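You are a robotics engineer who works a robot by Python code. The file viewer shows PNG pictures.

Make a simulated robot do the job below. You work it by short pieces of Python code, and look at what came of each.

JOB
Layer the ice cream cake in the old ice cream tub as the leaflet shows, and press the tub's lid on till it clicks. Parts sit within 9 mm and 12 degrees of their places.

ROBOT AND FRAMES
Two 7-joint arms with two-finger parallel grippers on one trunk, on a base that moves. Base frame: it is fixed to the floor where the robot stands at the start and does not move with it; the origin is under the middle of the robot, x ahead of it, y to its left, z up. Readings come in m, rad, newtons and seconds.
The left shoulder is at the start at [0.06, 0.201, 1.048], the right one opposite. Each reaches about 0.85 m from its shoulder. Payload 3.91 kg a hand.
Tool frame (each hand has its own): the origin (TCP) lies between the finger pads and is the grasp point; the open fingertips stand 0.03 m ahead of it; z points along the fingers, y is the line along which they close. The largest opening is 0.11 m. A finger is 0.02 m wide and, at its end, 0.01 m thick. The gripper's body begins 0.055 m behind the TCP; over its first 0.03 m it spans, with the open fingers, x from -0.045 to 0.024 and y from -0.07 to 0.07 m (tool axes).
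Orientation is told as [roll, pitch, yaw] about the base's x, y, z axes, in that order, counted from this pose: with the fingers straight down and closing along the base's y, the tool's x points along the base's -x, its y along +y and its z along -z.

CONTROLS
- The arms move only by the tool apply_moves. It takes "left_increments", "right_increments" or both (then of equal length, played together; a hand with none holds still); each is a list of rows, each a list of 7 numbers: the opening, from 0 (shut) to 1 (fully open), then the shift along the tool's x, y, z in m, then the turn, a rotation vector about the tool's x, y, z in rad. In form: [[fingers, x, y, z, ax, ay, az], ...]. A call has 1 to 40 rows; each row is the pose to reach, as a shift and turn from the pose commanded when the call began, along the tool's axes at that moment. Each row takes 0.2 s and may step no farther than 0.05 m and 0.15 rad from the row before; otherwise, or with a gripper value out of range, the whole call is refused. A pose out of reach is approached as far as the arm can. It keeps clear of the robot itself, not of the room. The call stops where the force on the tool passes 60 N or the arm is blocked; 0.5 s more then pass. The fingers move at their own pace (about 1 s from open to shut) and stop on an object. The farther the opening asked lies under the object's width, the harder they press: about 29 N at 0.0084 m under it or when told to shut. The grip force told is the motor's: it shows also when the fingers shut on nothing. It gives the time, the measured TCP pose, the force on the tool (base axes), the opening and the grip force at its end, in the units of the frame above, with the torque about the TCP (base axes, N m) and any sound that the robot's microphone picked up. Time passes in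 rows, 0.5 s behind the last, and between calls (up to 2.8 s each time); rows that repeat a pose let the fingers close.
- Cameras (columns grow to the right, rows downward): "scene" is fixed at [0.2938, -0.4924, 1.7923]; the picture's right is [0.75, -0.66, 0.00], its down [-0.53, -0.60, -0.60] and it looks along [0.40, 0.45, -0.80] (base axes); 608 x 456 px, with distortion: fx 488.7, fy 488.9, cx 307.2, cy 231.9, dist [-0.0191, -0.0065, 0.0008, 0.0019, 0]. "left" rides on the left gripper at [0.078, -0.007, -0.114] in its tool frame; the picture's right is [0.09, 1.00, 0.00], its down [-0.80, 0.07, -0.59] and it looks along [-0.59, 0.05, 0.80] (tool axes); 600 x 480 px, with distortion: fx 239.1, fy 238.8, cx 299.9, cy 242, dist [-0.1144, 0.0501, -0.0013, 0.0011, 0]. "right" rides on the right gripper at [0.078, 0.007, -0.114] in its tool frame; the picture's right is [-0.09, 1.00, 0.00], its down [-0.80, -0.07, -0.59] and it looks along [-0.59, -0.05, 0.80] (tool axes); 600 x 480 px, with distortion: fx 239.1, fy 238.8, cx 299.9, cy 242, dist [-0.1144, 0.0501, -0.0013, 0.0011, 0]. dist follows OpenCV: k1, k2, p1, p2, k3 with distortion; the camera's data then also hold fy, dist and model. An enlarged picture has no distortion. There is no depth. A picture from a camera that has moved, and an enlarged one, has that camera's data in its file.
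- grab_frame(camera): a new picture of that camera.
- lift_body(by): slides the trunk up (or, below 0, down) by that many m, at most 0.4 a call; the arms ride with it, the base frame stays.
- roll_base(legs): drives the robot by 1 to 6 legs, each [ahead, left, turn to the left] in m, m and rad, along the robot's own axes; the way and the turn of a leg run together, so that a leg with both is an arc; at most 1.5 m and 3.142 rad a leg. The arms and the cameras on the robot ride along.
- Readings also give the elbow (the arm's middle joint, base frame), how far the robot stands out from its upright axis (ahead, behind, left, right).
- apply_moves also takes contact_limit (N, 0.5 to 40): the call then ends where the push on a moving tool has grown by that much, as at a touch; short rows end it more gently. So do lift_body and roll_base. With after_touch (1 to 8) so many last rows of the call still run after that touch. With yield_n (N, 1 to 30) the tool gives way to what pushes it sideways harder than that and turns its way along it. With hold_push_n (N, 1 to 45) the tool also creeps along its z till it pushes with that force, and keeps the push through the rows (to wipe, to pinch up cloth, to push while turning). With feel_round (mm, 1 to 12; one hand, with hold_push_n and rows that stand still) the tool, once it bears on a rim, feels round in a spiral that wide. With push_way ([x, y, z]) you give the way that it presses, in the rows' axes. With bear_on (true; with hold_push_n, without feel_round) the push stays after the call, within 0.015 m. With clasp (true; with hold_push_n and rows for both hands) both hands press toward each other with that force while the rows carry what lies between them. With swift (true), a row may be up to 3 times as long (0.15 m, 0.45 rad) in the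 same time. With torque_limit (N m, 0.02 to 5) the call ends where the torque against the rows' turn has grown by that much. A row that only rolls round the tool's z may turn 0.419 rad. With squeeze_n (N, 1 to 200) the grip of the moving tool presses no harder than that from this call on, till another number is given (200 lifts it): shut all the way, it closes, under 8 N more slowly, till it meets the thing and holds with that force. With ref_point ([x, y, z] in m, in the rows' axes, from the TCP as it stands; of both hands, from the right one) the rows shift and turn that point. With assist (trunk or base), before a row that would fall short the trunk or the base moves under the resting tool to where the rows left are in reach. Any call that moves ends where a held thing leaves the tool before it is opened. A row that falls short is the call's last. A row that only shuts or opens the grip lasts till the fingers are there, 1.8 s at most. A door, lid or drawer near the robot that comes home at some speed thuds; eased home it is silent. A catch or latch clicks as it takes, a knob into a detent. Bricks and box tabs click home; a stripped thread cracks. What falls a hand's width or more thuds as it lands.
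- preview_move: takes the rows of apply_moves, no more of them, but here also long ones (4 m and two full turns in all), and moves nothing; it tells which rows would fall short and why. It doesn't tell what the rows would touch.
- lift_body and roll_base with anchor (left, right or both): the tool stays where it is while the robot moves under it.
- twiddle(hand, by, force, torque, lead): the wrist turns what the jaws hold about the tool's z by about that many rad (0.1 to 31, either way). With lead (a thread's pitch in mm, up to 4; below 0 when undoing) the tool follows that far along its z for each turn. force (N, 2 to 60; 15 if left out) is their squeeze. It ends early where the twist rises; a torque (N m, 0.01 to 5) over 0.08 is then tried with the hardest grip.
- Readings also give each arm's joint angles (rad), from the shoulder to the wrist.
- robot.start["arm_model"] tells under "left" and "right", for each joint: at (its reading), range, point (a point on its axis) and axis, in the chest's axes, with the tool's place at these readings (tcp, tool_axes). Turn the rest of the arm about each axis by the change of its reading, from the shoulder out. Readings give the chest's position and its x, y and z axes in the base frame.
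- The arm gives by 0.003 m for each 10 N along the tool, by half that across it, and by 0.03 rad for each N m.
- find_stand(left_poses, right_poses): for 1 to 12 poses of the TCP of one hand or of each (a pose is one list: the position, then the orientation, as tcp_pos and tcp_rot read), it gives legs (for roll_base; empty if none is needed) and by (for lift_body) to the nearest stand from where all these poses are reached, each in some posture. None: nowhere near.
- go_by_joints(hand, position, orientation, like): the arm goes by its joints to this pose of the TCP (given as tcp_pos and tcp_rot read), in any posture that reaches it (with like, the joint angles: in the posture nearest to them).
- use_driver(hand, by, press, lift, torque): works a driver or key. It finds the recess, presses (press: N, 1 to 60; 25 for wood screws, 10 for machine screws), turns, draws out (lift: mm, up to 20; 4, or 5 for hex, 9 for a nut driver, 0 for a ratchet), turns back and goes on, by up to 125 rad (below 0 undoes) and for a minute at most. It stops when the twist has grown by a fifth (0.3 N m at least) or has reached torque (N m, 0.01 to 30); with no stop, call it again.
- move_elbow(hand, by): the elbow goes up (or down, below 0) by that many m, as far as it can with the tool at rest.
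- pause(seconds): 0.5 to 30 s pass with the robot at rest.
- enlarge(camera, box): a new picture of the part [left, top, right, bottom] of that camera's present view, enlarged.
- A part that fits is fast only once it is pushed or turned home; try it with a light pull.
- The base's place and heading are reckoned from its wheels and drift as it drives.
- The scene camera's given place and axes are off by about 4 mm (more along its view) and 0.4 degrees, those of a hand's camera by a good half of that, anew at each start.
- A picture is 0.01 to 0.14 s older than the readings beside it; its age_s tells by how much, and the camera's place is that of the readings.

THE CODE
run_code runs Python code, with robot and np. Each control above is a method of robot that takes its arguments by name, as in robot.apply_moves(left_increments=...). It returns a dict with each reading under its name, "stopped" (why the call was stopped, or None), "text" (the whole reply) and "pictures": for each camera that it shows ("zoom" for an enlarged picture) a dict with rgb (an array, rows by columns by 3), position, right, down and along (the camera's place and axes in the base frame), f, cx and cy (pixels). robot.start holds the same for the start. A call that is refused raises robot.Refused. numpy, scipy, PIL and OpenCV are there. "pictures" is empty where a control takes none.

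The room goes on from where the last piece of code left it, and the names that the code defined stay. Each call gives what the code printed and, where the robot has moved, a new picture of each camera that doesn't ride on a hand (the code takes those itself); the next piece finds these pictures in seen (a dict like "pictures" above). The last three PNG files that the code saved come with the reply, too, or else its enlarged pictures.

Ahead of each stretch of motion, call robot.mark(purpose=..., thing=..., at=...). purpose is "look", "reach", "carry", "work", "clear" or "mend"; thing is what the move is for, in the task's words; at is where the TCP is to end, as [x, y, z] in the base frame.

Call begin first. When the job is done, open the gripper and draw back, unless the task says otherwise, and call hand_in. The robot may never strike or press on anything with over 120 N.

Request:
begin()

```text
The code runs in /workdir/runs/start0.
t: 0.0
left_tcp_pos: [0.3667, 0.0918, 1.1668]
left_tcp_rot: [0.001, 0.002, 0.0]
left_force: [-0.1, 0.3, 0.2]
left_wrist_torque: [-0.01, -0.01, 0.01]
left_width: 0.1102
left_grasp_force: 0.0
left_joint angles: [-0.651, 0.201, -0.045, 1.58, -0.278, 1.566, 0.634]
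left_elbow: [0.1133, 0.2769, 1.3751]
right_tcp_pos: [0.3666, -0.2542, 1.1554]
right_tcp_rot: [0.0, 0.001, -0.001]
right_force: [0.1, -0.1, 0.1]
right_wrist_torque: [-0.02, -0.02, 0.02]
right_width: 0.1099
right_grasp_force: 0.0
right_joint angles: [0.126, -0.002, 0.312, 1.656, -0.344, 1.555, 0.208]
right_elbow: [0.0586, -0.3155, 1.3659]
trunk travel left (down, up): [-0.492, 0.098]
robot x, y, heading: [0.0023, -0.0016, 0.003]
stands out: [0.419, 0.287, 0.351, 0.385]
chest position: [0.001, -0.0001, 1.0486]
chest axes: [[1.0, 0.0, -0.0012], [0.0, 1.0, 0.0003], [0.0012, -0.0003, 1.0]]
at 0 s; pictures: scene
```

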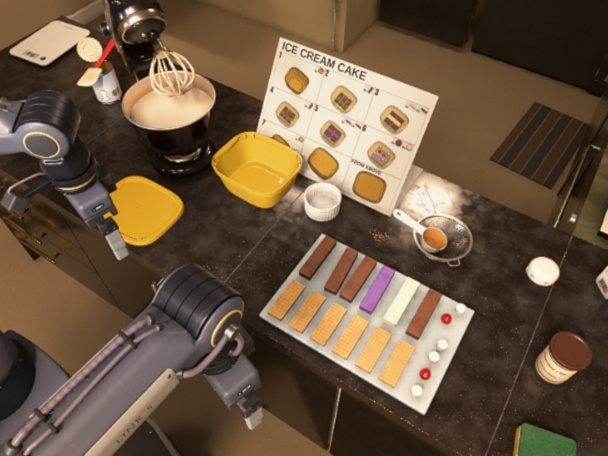

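```python
from PIL import Image
import cv2
def save(p,name):
    Image.fromarray(np.asarray(p['rgb']).astype(np.uint8)).save(name)
r=robot.enlarge(camera='scene',box=[250,25,450,225]); print(r['text']); save(r['pictures']['zoom'],'a.png')
print({k:(v if k!='rgb' else v.shape) for k,v in r['pictures']['zoom'].items()})
r=robot.enlarge(camera='scene',box=[250,220,490,420]); save(r['pictures']['zoom'],'b.png')
r=robot.enlarge(camera='scene',box=[90,100,350,270]); save(r['pictures']['zoom'],'c.png')
print(robot.start.keys()); print(robot.start['arm_model'])
```

```text
2.26 times; it has an f, cx and cy of its own
{'position': array([ 0.2938, -0.4924,  1.7923]), 'right': array([ 0.7476, -0.6641,  0.    ]), 'down': array([-0.5297, -0.5962, -0.6033]), 'along': array([ 0.4007,  0.451 , -0.7975]), 'f': 1104.6, 'cx': 207.2, 'cy': 470.0, 'age_s': 0.025, 'rgb': (454, 608, 3)}
dict_keys(['stopped', 'text', 't', 'left_tcp_pos', 'left_tcp_rot', 'left_force', 'left_wrist_torque', 'left_width', 'left_grasp_force', 'left_joint angles', 'left_elbow', 'right_tcp_pos', 'right_tcp_rot', 'right_force', 'right_wrist_torque', 'right_width', 'right_grasp_force', 'right_joint angles', 'right_elbow', 'trunk travel left (down, up)', 'robot x, y, heading', 'stands out', 'chest position', 'chest axes', 'pictures', 'arm_model'])
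{'left': {'at': [-0.65014, 0.20019, -0.0459, 1.58005, -0.27698, 1.56591, 0.63425], 'range': [[-2.25147, 2.25147], [-1.46608, 2.05949], [-2.56563, 2.56563], [0.03491, 2.6529], [-2.86234, 2.86234], [-2.00713, 2.00713], [-3.00197, 3.00197]], 'point': [[0.059, 0.1465, -0.1509], [0.0588, 0.2018, 0.0002], [0.0747, 0.2244, 0.0978], [0.1119, 0.2772, 0.3254], [0.1923, 0.2181, 0.325], [0.3632, 0.0924, 0.3243], [0.3633, 0.0923, 0.2543]], 'axis': [[-0.0011, 0.3432, 0.9393], [0.6056, 0.7476, -0.2725], [-0.1572, -0.2233, -0.962], [0.5693, 0.7755, -0.273], [-0.8055, 0.5926, 0.0036], [0.5926, 0.8055, 0.0004], [-0.0013, 0.0004, 1.0]], 'slides': [False, False, False, False, False, False, False], 'tcp': [0.3635, 0.0923, 0.1193], 'tool_axes': [[-1.0, -0.0001, -0.0013], [-0.0001, 1.0, -0.0004], [0.0013, -0.0004, -1.0]]}, 'right': {'at': [0.12566, -0.00209, 0.31329, 1.65667, -0.34348, 1.55422, 0.20682], 'range': [[-2.25147, 2.25147], [-1.46608, 2.05949], [-2.56563, 2.56563], [0.03491, 2.6529], [-2.86234, 2.86234], [-2.00713, 2.00713], [-3.00197, 3.00197]], 'point': [[0.059, -0.1459, -0.1508], [0.0588, -0.2011, 0.0004], [0.0584, -0.2358, 0.0956], [0.0577, -0.3168, 0.3179], [0.1554, -0.2965, 0.3166], [0.3631, -0.2534, 0.3136], [0.3633, -0.2534, 0.2436]], 'axis': [[0.0011, 0.3426, -0.9395], [0.1249, 0.9321, 0.34], [-0.0032, -0.3423, 0.9396], [-0.1869, 0.9232, 0.3357], [0.979, 0.2032, -0.0139], [-0.2033, 0.9791, -0.0011], [0.0029, -0.0006, -1.0]], 'slides': [False, False, False, False, False, False, False], 'tcp': [0.3637, -0.2535, 0.1086], 'tool_axes': [[-1.0, 0.0021, -0.0029], [0.0021, 1.0, -0.0006], [0.0029, -0.0006, -1.0]]}}
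at 0 s; pictures: a.png, b.png, c.png
```

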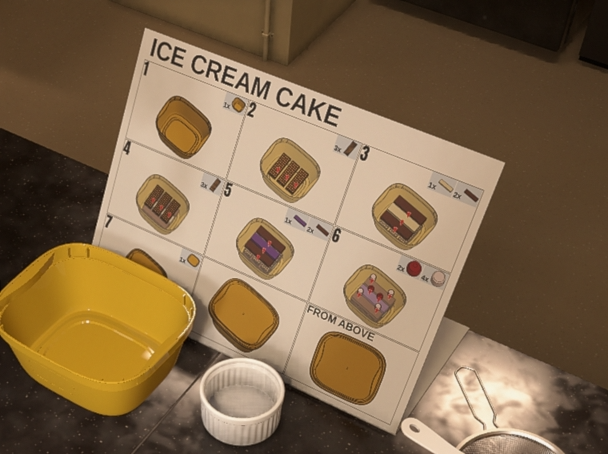

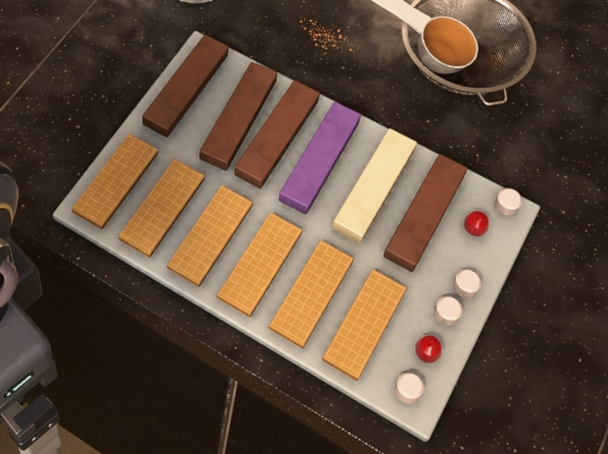

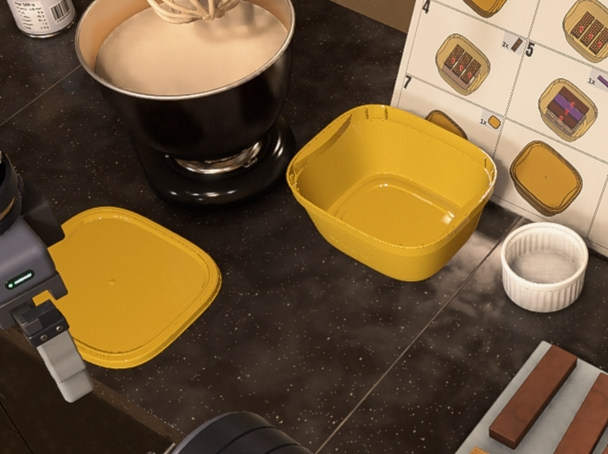

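```python
def zoom(cam,box,name=None):
    r=robot.enlarge(camera=cam,box=[int(b) for b in box]); p=r['pictures']['zoom']
    if name: save(p,name)
    return p
zoom('scene',[318,78,382,124],'a.png')
zoom('scene',[368,95,436,143],'b.png')
zoom('scene',[259,90,323,138],'c.png')
```

```text
at 0 s; pictures: a.png, b.png, c.png
```

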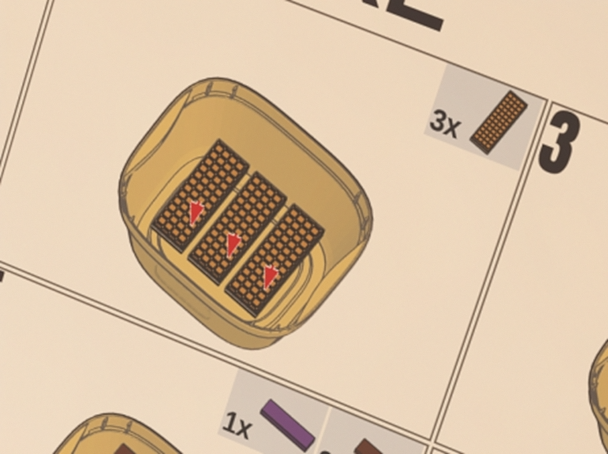

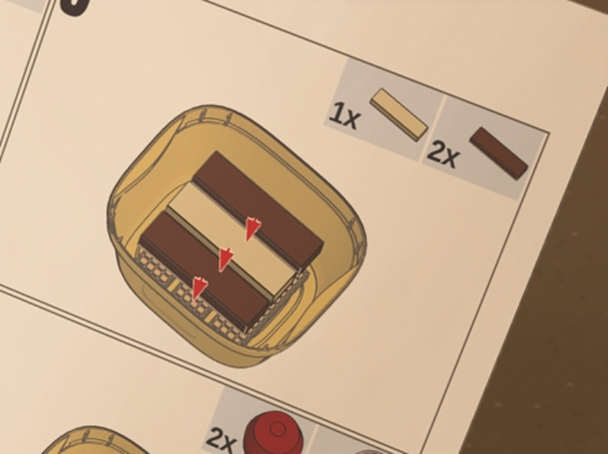

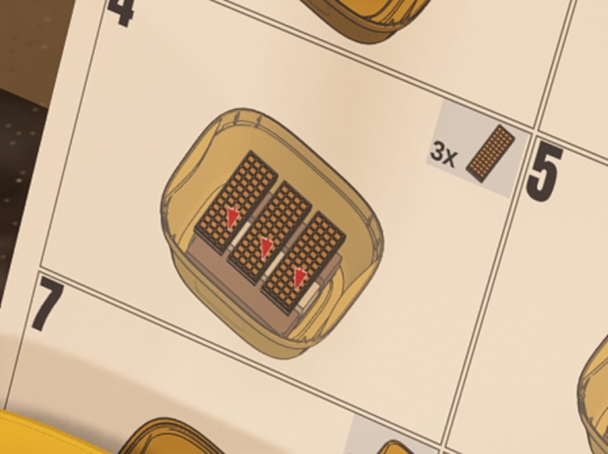

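```python
zoom('scene',[306,108,370,156],'a.png')
zoom('scene',[354,128,418,176],'b.png')
zoom('scene',[268,54,332,102],'c.png')
```

```text
at 0 s; pictures: a.png, b.png, c.png
```

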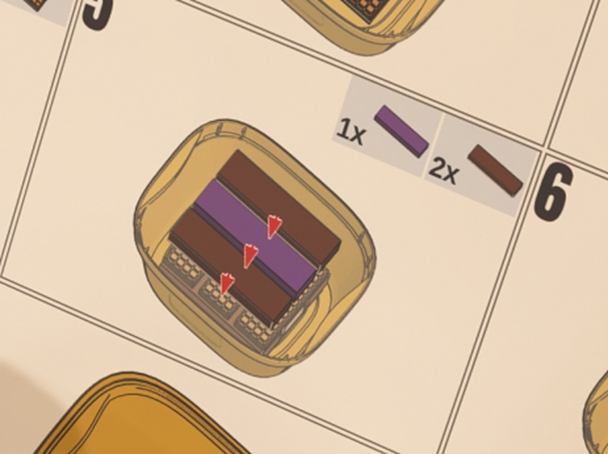

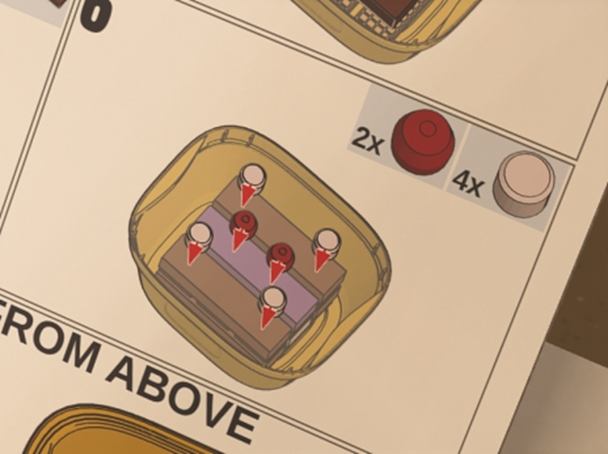

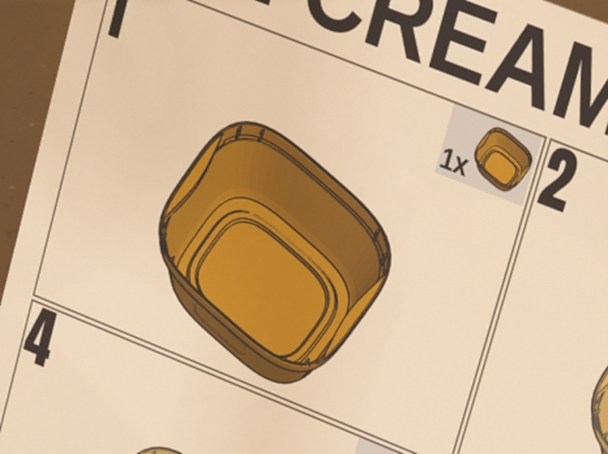

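```python
pl=robot.grab_frame(camera='left')['pictures']['left']; save(pl,'a.png')
pr=robot.grab_frame(camera='right')['pictures']['right']; save(pr,'b.png')
print({k:(v if k!='rgb' else v.shape) for k,v in pl.items()})
print({k:(v if k!='rgb' else v.shape) for k,v in pr.items()})
ps=robot.start['pictures']['scene']
print({k:(v if k!='rgb' else v.shape) for k,v in ps.items()})
```

```text
{'position': array([0.2884, 0.0864, 1.2797]), 'right': array([-8.840e-02,  9.961e-01, -1.000e-04]), 'down': array([0.8011, 0.0711, 0.5942]), 'along': array([ 0.5919,  0.0524, -0.8043]), 'f': 239.1, 'cx': 299.9, 'cy': 242.0, 'fy': 238.8, 'dist': array([-0.1144,  0.0501, -0.0013,  0.0011,  0.    ]), 'model': 'radial', 'age_s': 0.034, 'rgb': (480, 600, 3)}
{'position': array([ 0.2881, -0.2475,  1.2694]), 'right': array([0.0899, 0.9959, 0.0011]), 'down': array([ 0.8004, -0.0729,  0.5949]), 'along': array([ 0.5926, -0.0526, -0.8038]), 'f': 239.1, 'cx': 299.9, 'cy': 242.0, 'fy': 238.8, 'dist': array([-0.1144,  0.0501, -0.0013,  0.0011,  0.    ]), 'model': 'radial', 'age_s': 0.047, 'rgb': (480, 600, 3)}
{'position': array([ 0.2938, -0.4924,  1.7923]), 'right': array([ 0.7476, -0.6641,  0.    ]), 'down': array([-0.5297, -0.5962, -0.6033]), 'along': array([ 0.4007,  0.451 , -0.7975]), 'f': 488.7, 'cx': 307.2, 'cy': 231.9, 'fy': 488.9, 'dist': array([-0.0191, -0.0065,  0.0008,  0.0019,  0.    ]), 'model': 'radial', 'age_s': 0.025, 'rgb': (456, 608, 3)}
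at 0 s; pictures: a.png, b.png
```

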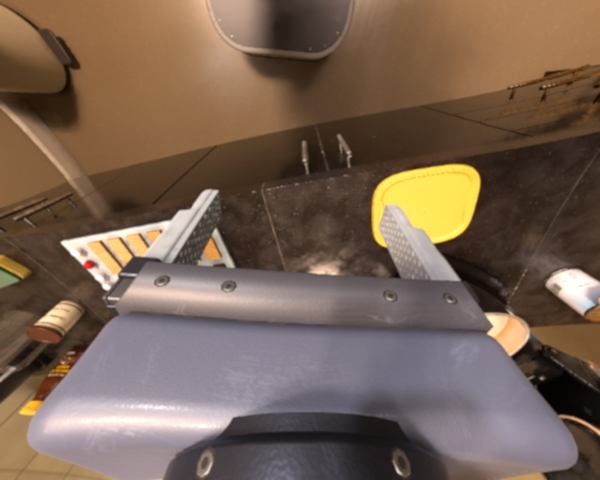

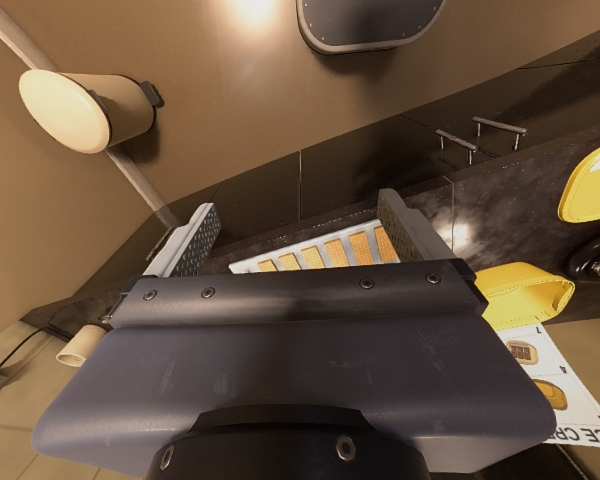

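```python
def Kd(p):
    K=np.array([[p['f'],0,p['cx']],[0,p.get('fy',p['f']),p['cy']],[0,0,1.]])
    d=np.array(p.get('dist',np.zeros(5)),float)
    return K,d
def Rc(p):
    R=np.array([p['right'],p['down'],p['along']],float)
    U,S,Vt=np.linalg.svd(R); return U@Vt
def ray(p,uv):
    K,d=Kd(p); uv=np.array(uv,float).reshape(-1,1,2)
    n=cv2.undistortPointsIter(uv,K,d,None,None,(3,100,1e-9)).reshape(-1,2)
    v=np.c_[n,np.ones(len(n))]@Rc(p)
    return v/np.linalg.norm(v,axis=1,keepdims=True)
def proj(p,X):
    K,d=Kd(p); X=np.array(X,float).reshape(-1,3)
    Xc=(X-p['position'])@Rc(p).T
    return cv2.projectPoints(Xc,np.zeros(3),np.zeros(3),K,d)[0].reshape(-1,2)
def onz(p,uv,z):
    v=ray(p,uv); o=np.array(p['position']); return o+v*((z-o[2])/v[:,2])[:,None]
def tri(obs):
    A=np.zeros((3,3));b=np.zeros(3)
    for p,uv in obs:
        v=ray(p,uv)[0];M=np.eye(3)-np.outer(v,v);A+=M;b+=M@p['position']
    X=np.linalg.solve(A,b)
    return X,[np.linalg.norm((np.eye(3)-np.outer(ray(p,uv)[0],ray(p,uv)[0]))@(X-p['position'])) for p,uv in obs]
np.set_printoptions(precision=4,suppress=True,linewidth=160)
print(tri([(ps,(424,414)),(pl,(61,242)),(pr,(229,265))]))
zl1=zoom('left',[50,190,250,340],'a.png')
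zr1=zoom('right',[220,180,420,330],'b.png')
zl2=zoom('left',[355,150,495,255],'c.png')
```

```text
(array([ 0.6365, -0.4336,  0.8705]), [np.float64(0.004152236386478737), np.float64(0.0032813886702345242), np.float64(0.007021702272488171)])
at 0 s; pictures: a.png, b.png, c.png
```

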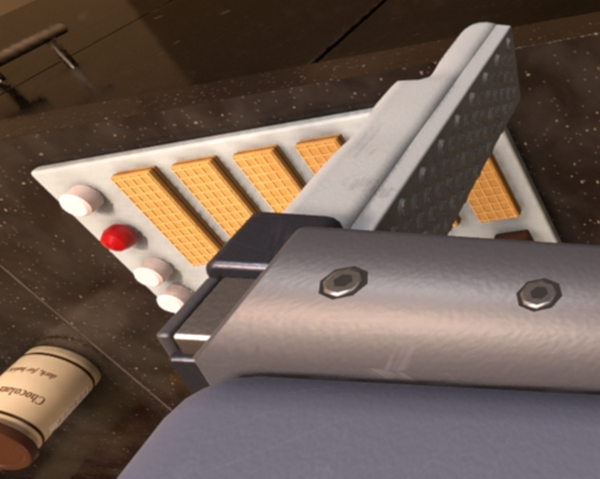

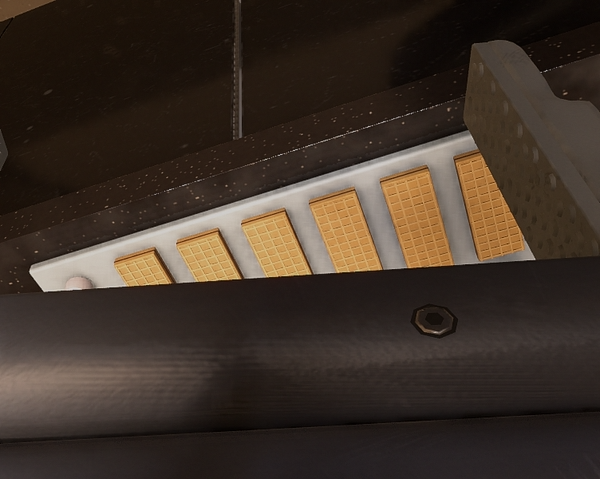

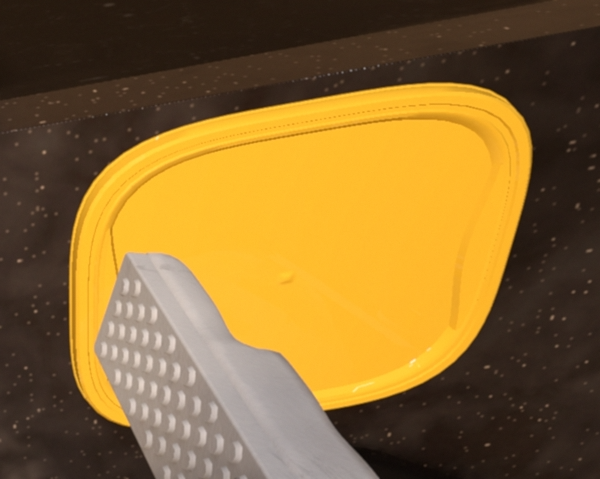

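```python
def tiles(cam,x0,y0,x1,y1,w=100,h=75,step=0.85):
    out=[]
    for y in np.arange(y0,y1-h*0.15,h*step):
        for x in np.arange(x0,x1-w*0.15,w*step):
            W,H=(608,456) if cam=='scene' else (600,480)
            xx=min(x,W-w);yy=min(y,H-h)
            out.append(zoom(cam,[xx,yy,xx+w,yy+h]))
    return out
def fproj(p,X):
    Xc=(X-p['position'])@Rc(p).T
    x=Xc[...,0]/Xc[...,2];y=Xc[...,1]/Xc[...,2]
    K,d=Kd(p); r2=x*x+y*y
    s=1+d[0]*r2+d[1]*r2*r2
    xd=x*s+2*d[2]*x*y+d[3]*(r2+2*x*x); yd=y*s+d[2]*(r2+2*y*y)+2*d[3]*x*y
    u=K[0,0]*xd+K[0,2];v=K[1,1]*yd+K[1,2]
    u=np.where(Xc[...,2]>0,u,-1e4)
    return u,v
def planemap(pics,O,ex,ey,W,H,res):
    jj,ii=np.meshgrid(np.arange(W),np.arange(H))
    X=np.array(O)+jj[...,None]*res*np.array(ex)+ii[...,None]*res*np.array(ey)
    acc=np.zeros((H,W,3));ws=np.zeros((H,W))
    for p in pics:
        u,v=fproj(p,X);h,w=p['rgb'].shape[:2]
        wt=np.clip(np.minimum(np.minimum(u,w-1-u),np.minimum(v,h-1-v)),0,None)**2
        if wt.max()<=0: continue
        im=cv2.remap(np.asarray(p['rgb']).astype(np.uint8),u.astype(np.float32),v.astype(np.float32),cv2.INTER_CUBIC)
        acc+=im*wt[...,None];ws+=wt
    return (acc/np.maximum(ws,1e-9)[...,None]).astype(np.uint8)
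def topmap(pics,xr,yr,z,res=0.0005,grid=0.05,name=None):
    # up = +x, left = +y
    W=int((yr[1]-yr[0])/res);H=int((xr[1]-xr[0])/res)
    im=planemap(pics,[xr[1],yr[1],z],[0,-1,0],[-1,0,0],W,H,res).copy()
    raw=im.copy()
    if grid:
        for x in np.arange(np.ceil(xr[0]/grid)*grid,xr[1],grid):
            i=int(round((xr[1]-x)/res)); 
            if i<H: im[i,:]=im[i,:]*0.6+np.array([0,255,255])*0.4
            cv2.putText(im,'%.2f'%x,(2,i-2),0,0.4,(0,255,255),1)
        for y in np.arange(np.ceil(yr[0]/grid)*grid,yr[1],grid):
            j=int(round((yr[1]-y)/res)); 
            if j<W: im[:,j]=im[:,j]*0.6+np.array([0,255,255])*0.4
            cv2.putText(im,'%.2f'%y,(j+2,12),0,0.4,(0,255,255),1)
    if name: Image.fromarray(im).save(name)
    return raw
T0=tiles('scene',80,20,500,430)
print(len(T0))
topmap(T0+[ps],(0.45,1.1),(-0.55,0.6),0.865,0.001,0.1,'a.png')
topmap(T0,(0.5,0.92),(-0.47,0.05),0.877,0.0005,0.05,'b.png')
zs_t=zoom('scene',[340,330,440,420],'c.png')
```

```text
35
at 0 s; pictures: a.png, b.png, c.png
```

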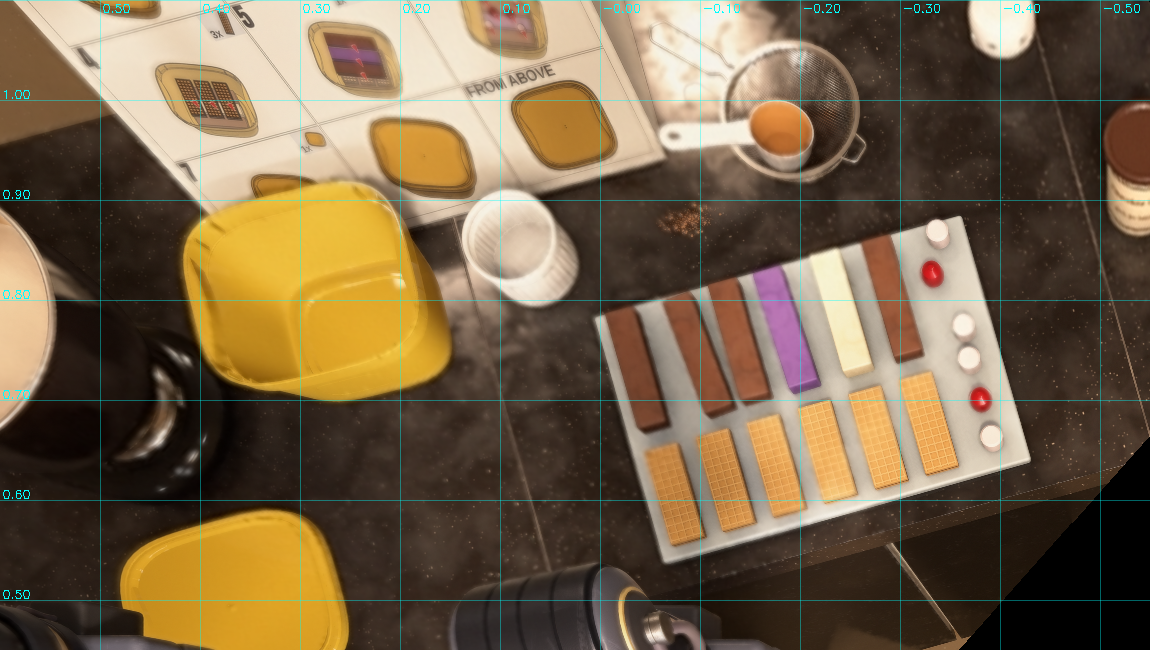

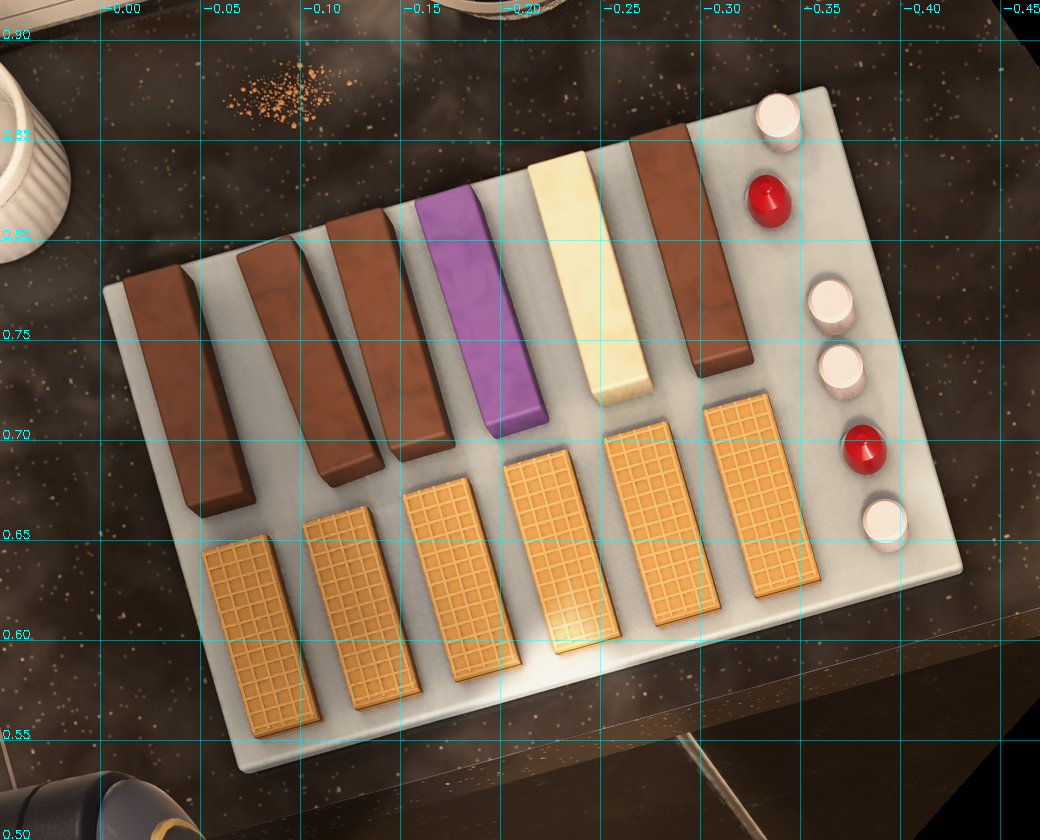

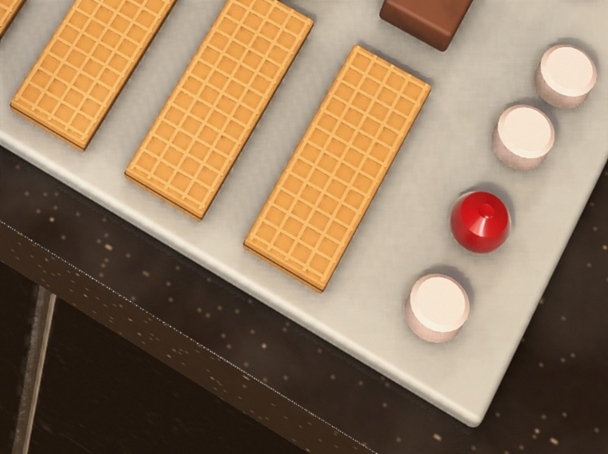

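```python
zs_tub=zoom('scene',[203,126,313,212],'a.png')
zs_lid=zoom('scene',[92,168,196,250],'b.png')
zr_tub=zoom('right',[465,245,590,345],'c.png')
```

```text
at 0 s; pictures: a.png, b.png, c.png
```

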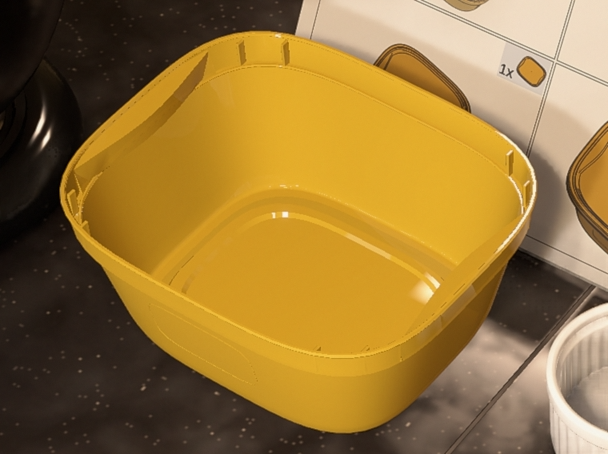

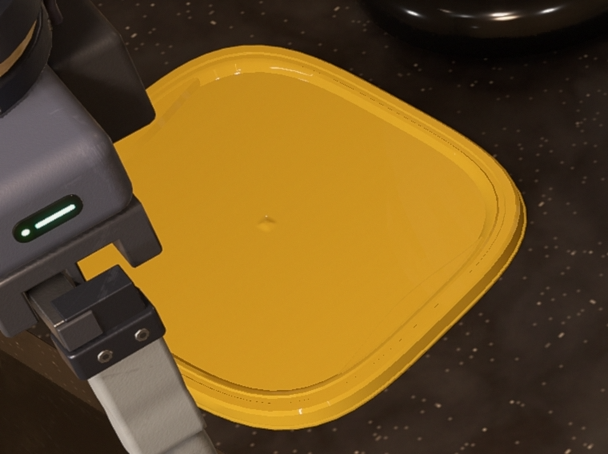

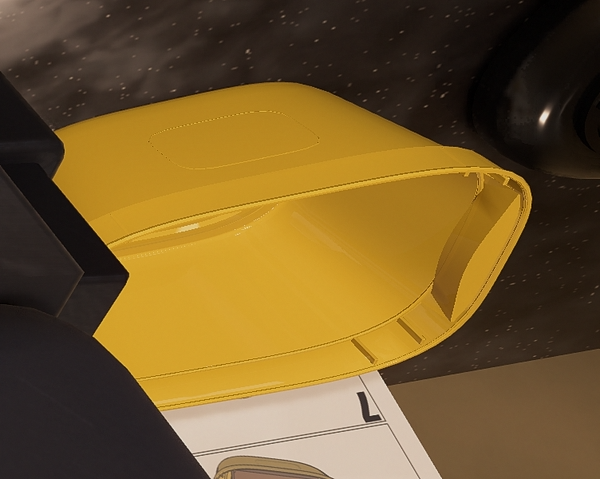

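```python
zoom('scene',[290,138,356,188],'a.png')
zoom('scene',[336,158,402,208],'b.png')
zr_lid=zoom('right',[510,140,600,230],'c.png')
```

```text
at 0 s; pictures: a.png, b.png, c.png
```

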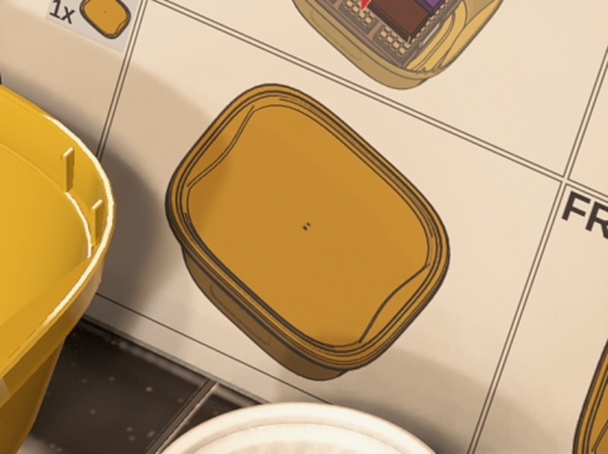

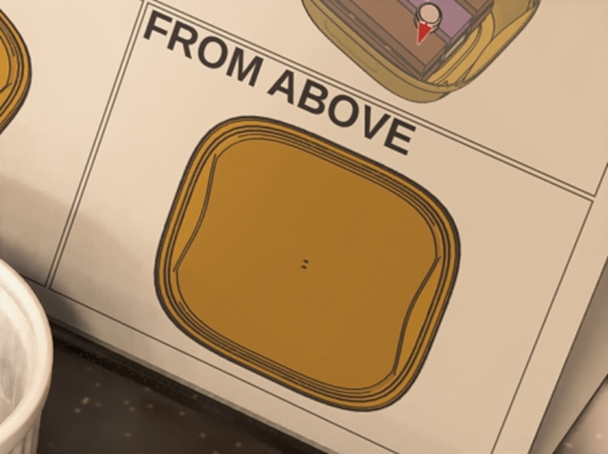

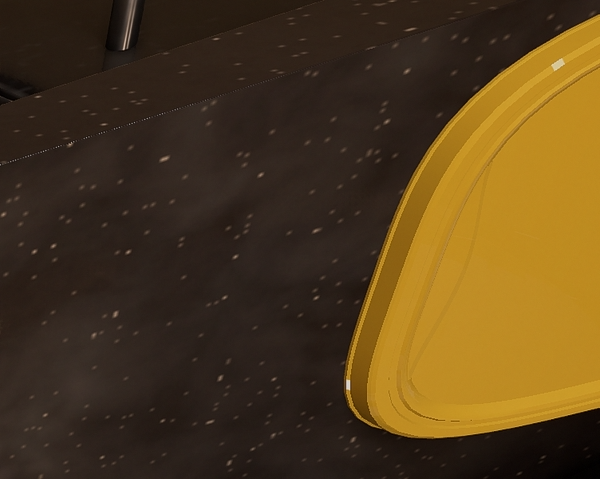

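```python
from scipy.optimize import least_squares
from scipy.spatial.transform import Rotation as Rot
Rs=Rc(ps)
# undistorted mosaic of the leaflet at 5x
def mosaic(pics,p0,box,s):
    f=p0['f']; R=Rc(p0)
    O=np.array(p0['position'])+R[2]+R[0]*(box[0]-p0['cx'])/f+R[1]*(box[1]-p0['cy'])/f
    W=int((box[2]-box[0])*s);H=int((box[3]-box[1])*s)
    im=planemap(pics,O,R[0],R[1],W,H,1/(f*s))
    return dict(rgb=im,position=p0['position'],right=R[0],down=R[1],along=R[2],f=f*s,cx=(p0['cx']-box[0])*s,cy=(p0['cy']-box[1])*s)
ML=mosaic(T0,ps,[245,28,450,222],5); save(ML,'a.png')
```

```text
at 0 s; pictures: a.png
```

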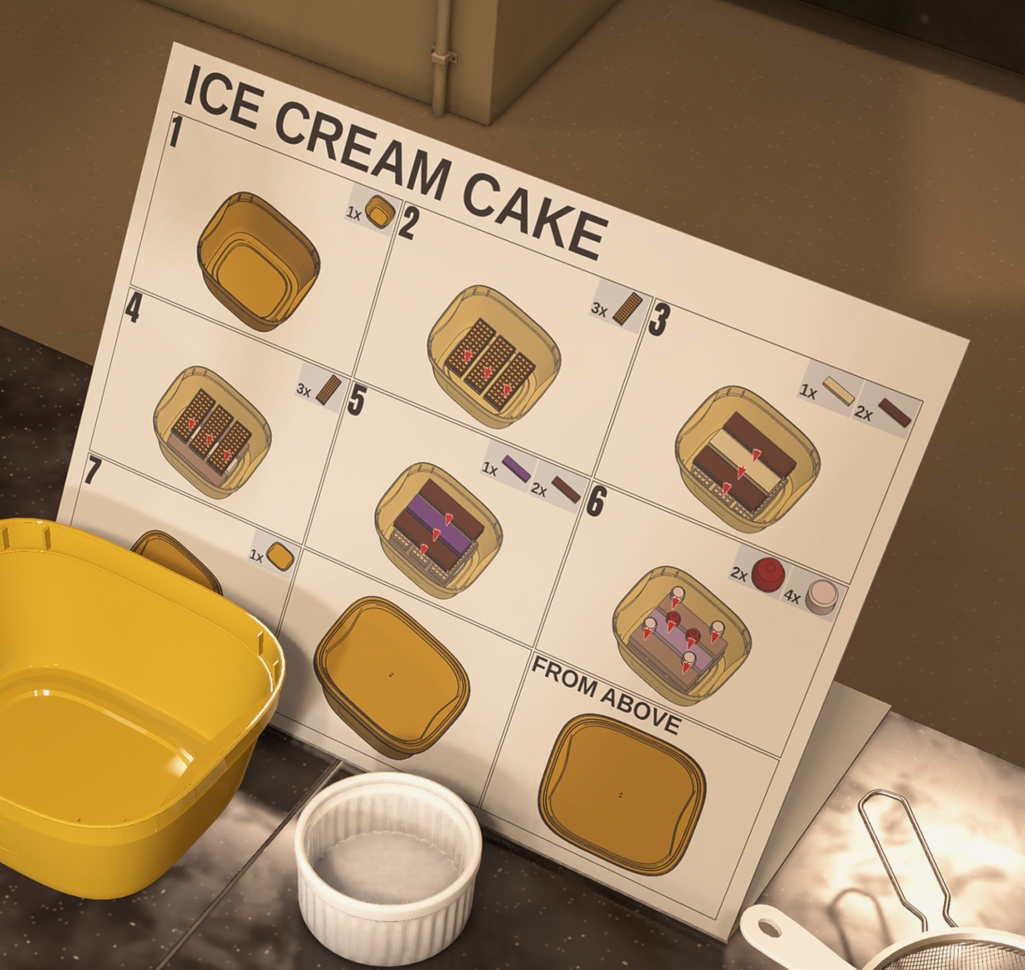

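```python
G={(0,0):(172,111),(1,0):(404,201),(2,0):(653,296),(3,0):(924,400),(0,1):(129,286),(1,1):(352,381),(2,1):(590,480),(3,1):(850,586),(0,2):(88,453),(1,2):(303,547),(2,2):(533,649),(3,2):(781,758),(2,3):(480,810),(3,3):(716,921)}
keys=list(G); uv=np.array([G[k] for k in keys],float); ij=np.array(keys,float)
def leaf(q):
    O=q[:3];yaw,tilt,w,h=q[3:7]
    ex=np.array([np.sin(yaw),-np.cos(yaw),0]); n=np.array([np.cos(yaw),np.sin(yaw),0])
    ey=-np.array([0,0,1])*np.cos(tilt)-n*np.sin(tilt)
    return O,ex,ey,w,h
BR=onz(ML,(727,942),0.862)[0]
def res(q):
    O,ex,ey,w,h=leaf(q)
    X=O+ij[:,:1]*w*ex+ij[:,1:]*h*ey
    return np.r_[(proj(ML,X)-uv).ravel(),1e4*np.dot(BR-O,np.cross(ex,ey))]
s=least_squares(res,[0.95,0.4,1.15,0.28,0.4,0.15,0.1]); print(s.x,np.abs(s.fun).max())
LO,Lex,Ley,Lw,Lh=leaf(s.x)
def panel(i,j,res=0.00015):
    return planemap(T0,LO+i*Lw*Lex+j*Lh*Ley,Lex,Ley,int(Lw/res),int(Lh/res),res)
Image.fromarray(planemap(T0,LO-0.01*Lex-0.04*Ley,Lex,Ley,int((3*Lw+0.02)/0.0004),int((3*Lh+0.05)/0.0004),0.0004)).save('a.png')
Image.fromarray(panel(1,0)).save('b.png');Image.fromarray(panel(2,1)).save('c.png')
```

```text
[0.9669 0.3693 1.0965 0.2671 0.5258 0.1352 0.088 ] 1.5535480539381297
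at 0 s; pictures: a.png, b.png, c.png
```

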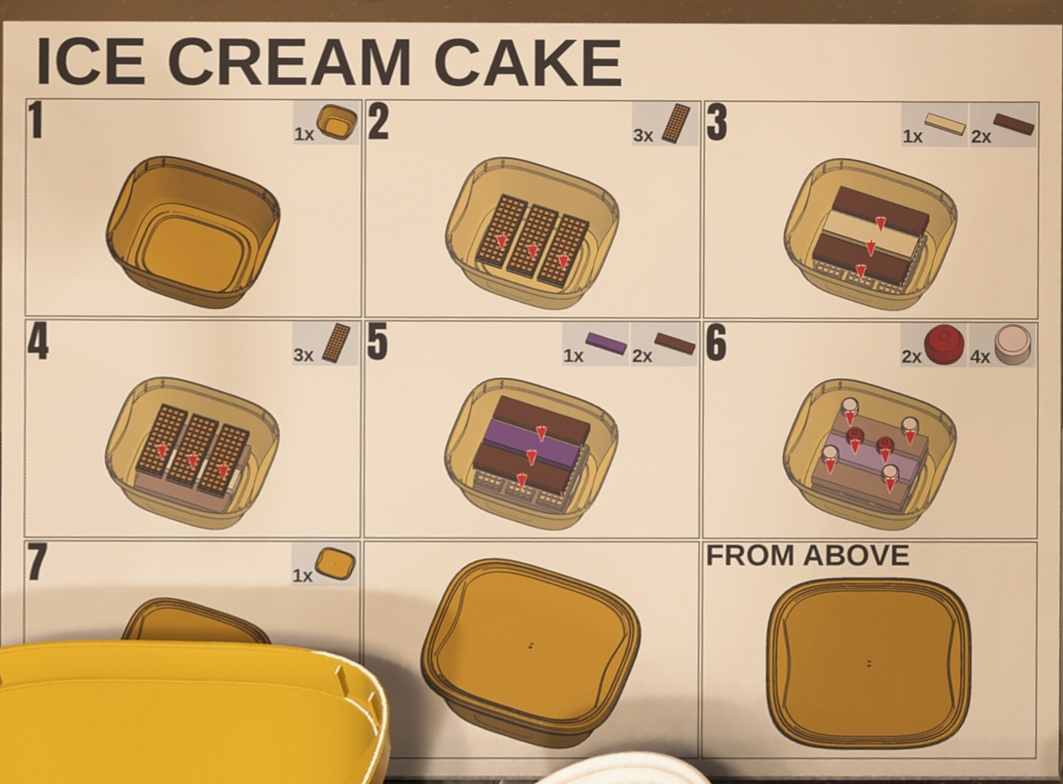

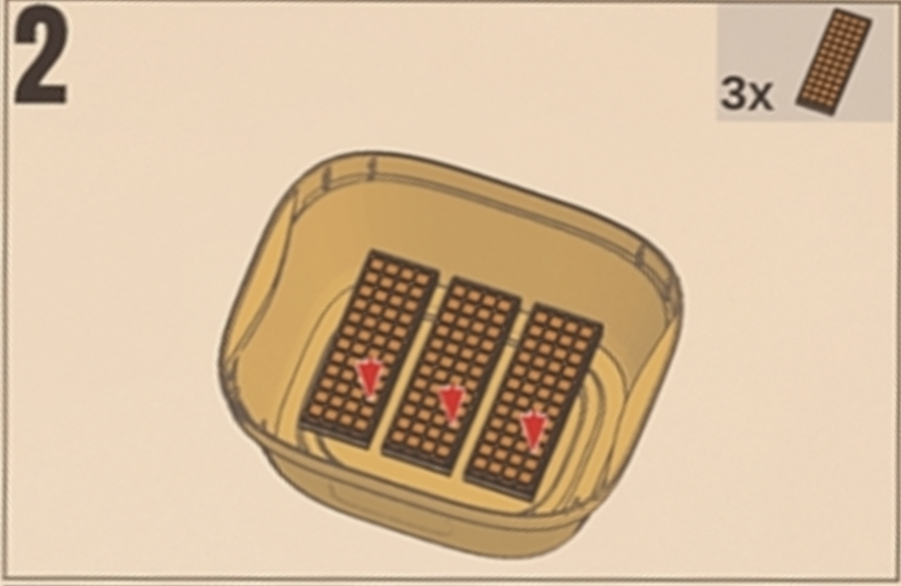

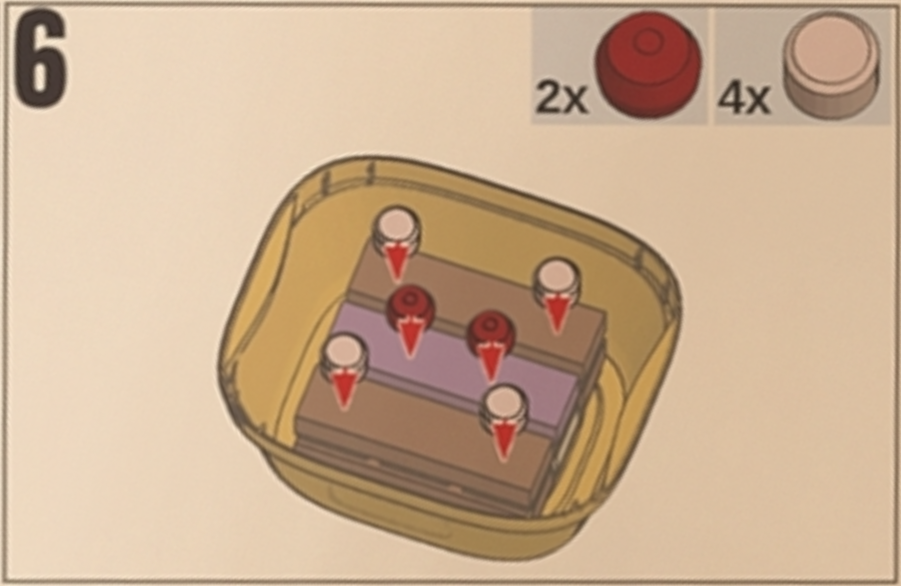

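```python
Image.fromarray(panel(2,0)).save('a.png');Image.fromarray(panel(0,1)).save('b.png');Image.fromarray(panel(1,1)).save('c.png')
```

```text
at 0 s; pictures: a.png, b.png, c.png
```

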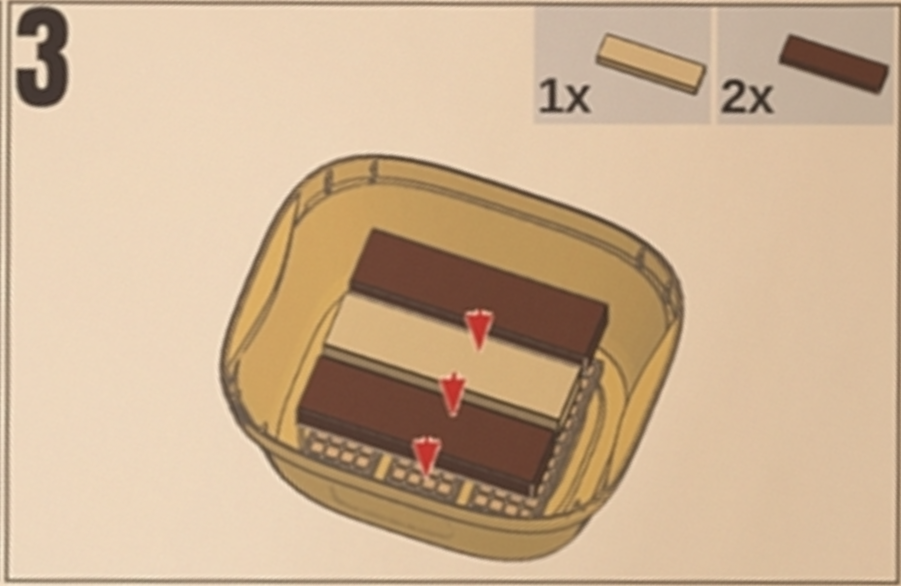

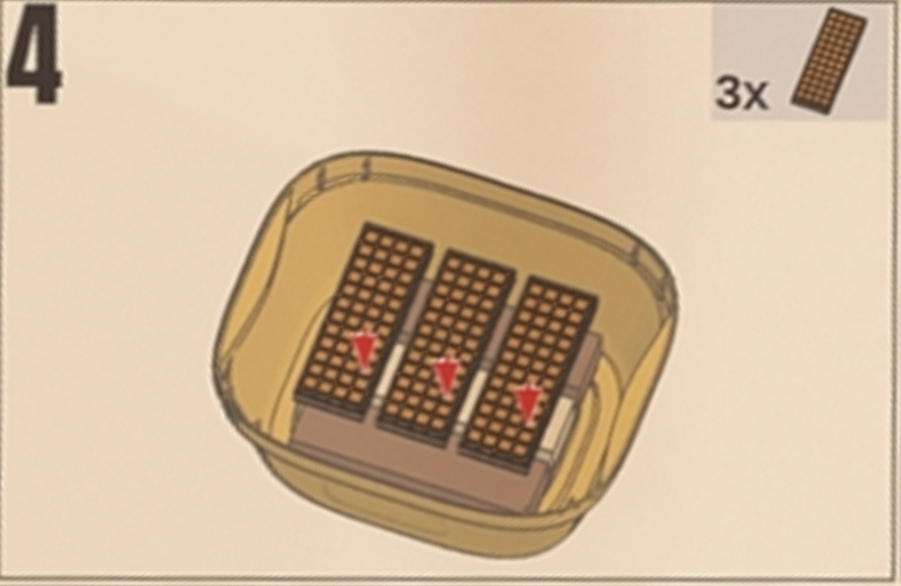

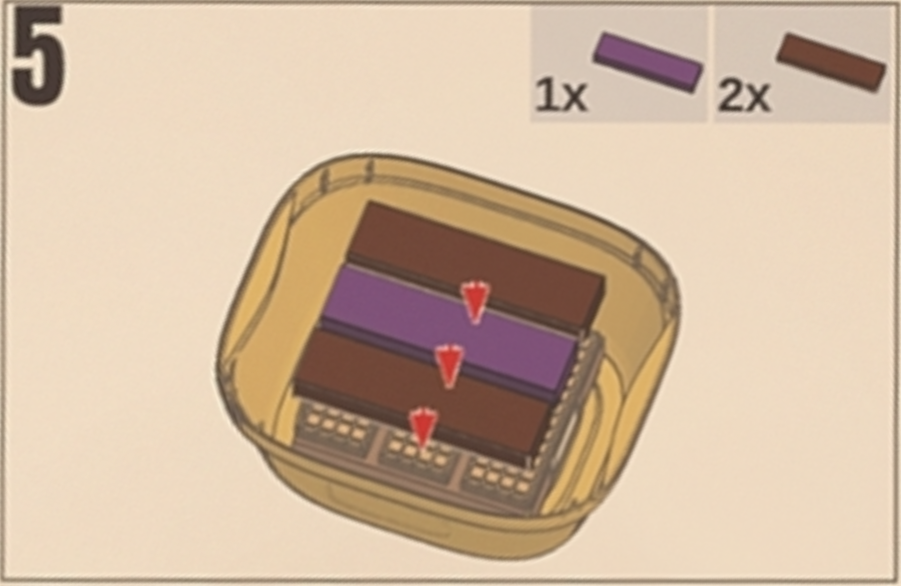

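```python
print('ribA top',tri([(zs_tub,(240,42)),(zr_tub,(421,342))]))
print('ribA bot',tri([(zs_tub,(243,65)),(zr_tub,(398,319))]))
print('ribB top',tri([(zs_tub,(285,42)),(zr_tub,(375,362))]))
print('ribB bot',tri([(zs_tub,(287,65)),(zr_tub,(353,340))]))
print('lid ctr',tri([(zs_lid,(267,222)),(zl2,(286,276))]))
print('wafer corner',tri([(zs_t,(322,289)),(zl1,(112,177)),(zr1,(114,263))]))
print('wafer corner',tri([(zs_t,(244,242)),(zl1,(150,171)),(zr1,(153,252))]))
zl3=zoom('left',[190,0,410,200],'a.png')
zr3=zoom('right',[285,0,545,200],'b.png')
zs3=zoom('scene',[0,180,370,456],'c.png')
```

```text
ribA top (array([0.8188, 0.33  , 0.936 ]), [np.float64(0.005752417124185429), np.float64(0.005752417124185651)])
ribA bot (array([0.8177, 0.3289, 0.9226]), [np.float64(0.005459696758719004), np.float64(0.005459696758719076)])
ribB top (array([0.835 , 0.3152, 0.9362]), [np.float64(0.005576519639487343), np.float64(0.0055765196394874485)])
ribB bot (array([0.8331, 0.313 , 0.9239]), [np.float64(0.0055329936779286186), np.float64(0.005532993677928594)])
lid ctr (array([0.4875, 0.3487, 0.8815]), [np.float64(0.003690297874663216), np.float64(0.0036902978746633725)])
wafer corner (array([ 0.6291, -0.3645,  0.8801]), [np.float64(0.004491316934735209), np.float64(0.003339595285080222), np.float64(0.007233840139025515)])
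wafer corner (array([ 0.6205, -0.3331,  0.8803]), [np.float64(0.004859739422350113), np.float64(0.003375349630032876), np.float64(0.007567848343558918)])
at 0 s; pictures: a.png, b.png, c.png
```

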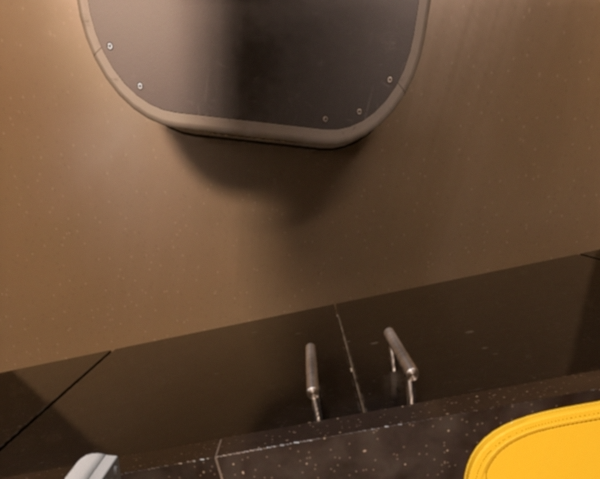

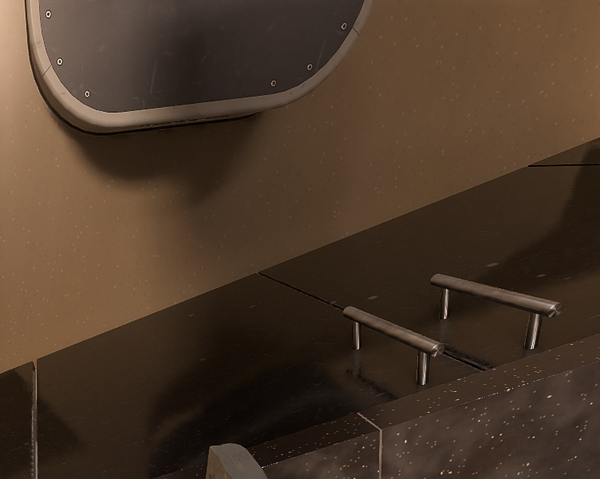

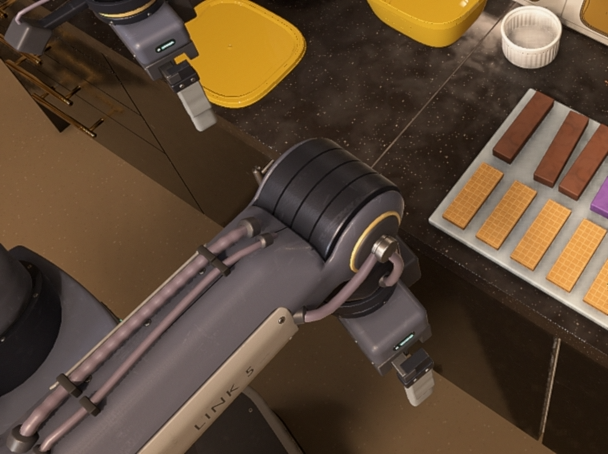

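```python
TH=np.radians(15.5)
U=np.array([np.cos(TH),np.sin(TH),0]);V=np.array([-np.sin(TH),np.cos(TH),0]);Z=np.array([0,0,1.])
def uvz(X): X=np.array(X); return np.stack([X@U,X@V,X@Z],-1)
def xyz(q): q=np.array(q,float); return q[...,0:1]*U+q[...,1:2]*V+q[...,2:3]*Z
for n,a,b in [('screw',(139,86),(87,94)),('screw',(325,119),(273,83)),('screw',(390,79),(343,26)),('screw',(110,45),(60,61)),('door floor',(334,305),(258,273)),('door floor',(112,350),(34,361)),('h1 low',(309,345),(346,310)),('h1 top',(312,390),(437,350)),('h2 top',(413,373),(553,309)),('edge top',(217,457),(380,431)),('edge bot',(220,440),(358,412))]:
    X,e=tri([(zl3,a),(zr3,b)]); print(n,X,uvz(X),np.round(e,4))
print(onz(zl3,[(250,140),(200,135),(330,148),(400,100),(430,20)],0.27))
for n,X in [('tub',[0.775,0.235,0.87]),('lid',[0.4875,0.3487,0.88]),('w0',[0.6,-0.08,.88]),('w5',[0.673,-0.33,.88]),('m far',[0.855,-0.34,.88]),('m near',[0.655,-0.393,.88]),('bar5',[0.79,-0.298,.88])]: print(n,uvz(X))
```

```text
screw [ 0.1962 -0.1597  0.2322] [ 0.1464 -0.2063  0.2322] [0.0023 0.0023]
screw [0.2085 0.1161 0.2288] [0.2319 0.0561 0.2288] [0.0023 0.0023]
screw [0.1556 0.2061 0.2238] [0.205  0.157  0.2238] [0.0019 0.0019]
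screw [ 0.1562 -0.1975  0.2289] [ 0.0977 -0.2321  0.2289] [0.002 0.002]
door floor [0.4745 0.1679 0.14  ] [0.5021 0.035  0.14  ] [0.0026 0.0026]
door floor [ 0.6007 -0.2762  0.1294] [ 0.505  -0.4267  0.1294] [0.0019 0.0019]
h1 low [0.4472 0.1105 0.5969] [ 0.4604 -0.013   0.5969] [0.0007 0.0007]
h1 top [0.4479 0.1112 0.7695] [ 0.4613 -0.0125  0.7695] [0.0002 0.0002]
h2 top [0.4237 0.2048 0.765 ] [0.463  0.0841 0.765 ] [0.001 0.001]
edge top [0.4875 0.0308 0.8484] [ 0.4779 -0.1006  0.8484] [0.0005 0.0005]
edge bot [0.4852 0.0291 0.813 ] [ 0.4754 -0.1016  0.813 ] [0.0018 0.0018]
[[ 0.2471  0.0073  0.27  ]
 [ 0.2479 -0.0662  0.27  ]
 [ 0.2459  0.1262  0.27  ]
 [ 0.1838  0.2193  0.27  ]
 [ 0.1011  0.2433  0.27  ]]
tub [0.8096 0.0193 0.87  ]
lid [0.563  0.2057 0.88  ]
w0 [ 0.5568 -0.2374  0.88  ]
w5 [ 0.5603 -0.4978  0.88  ]
m far [ 0.733  -0.5561  0.88  ]
m near [ 0.5262 -0.5537  0.88  ]
bar5 [ 0.6816 -0.4983  0.88  ]
at 0 s; pictures: none, as the robot has not moved
```

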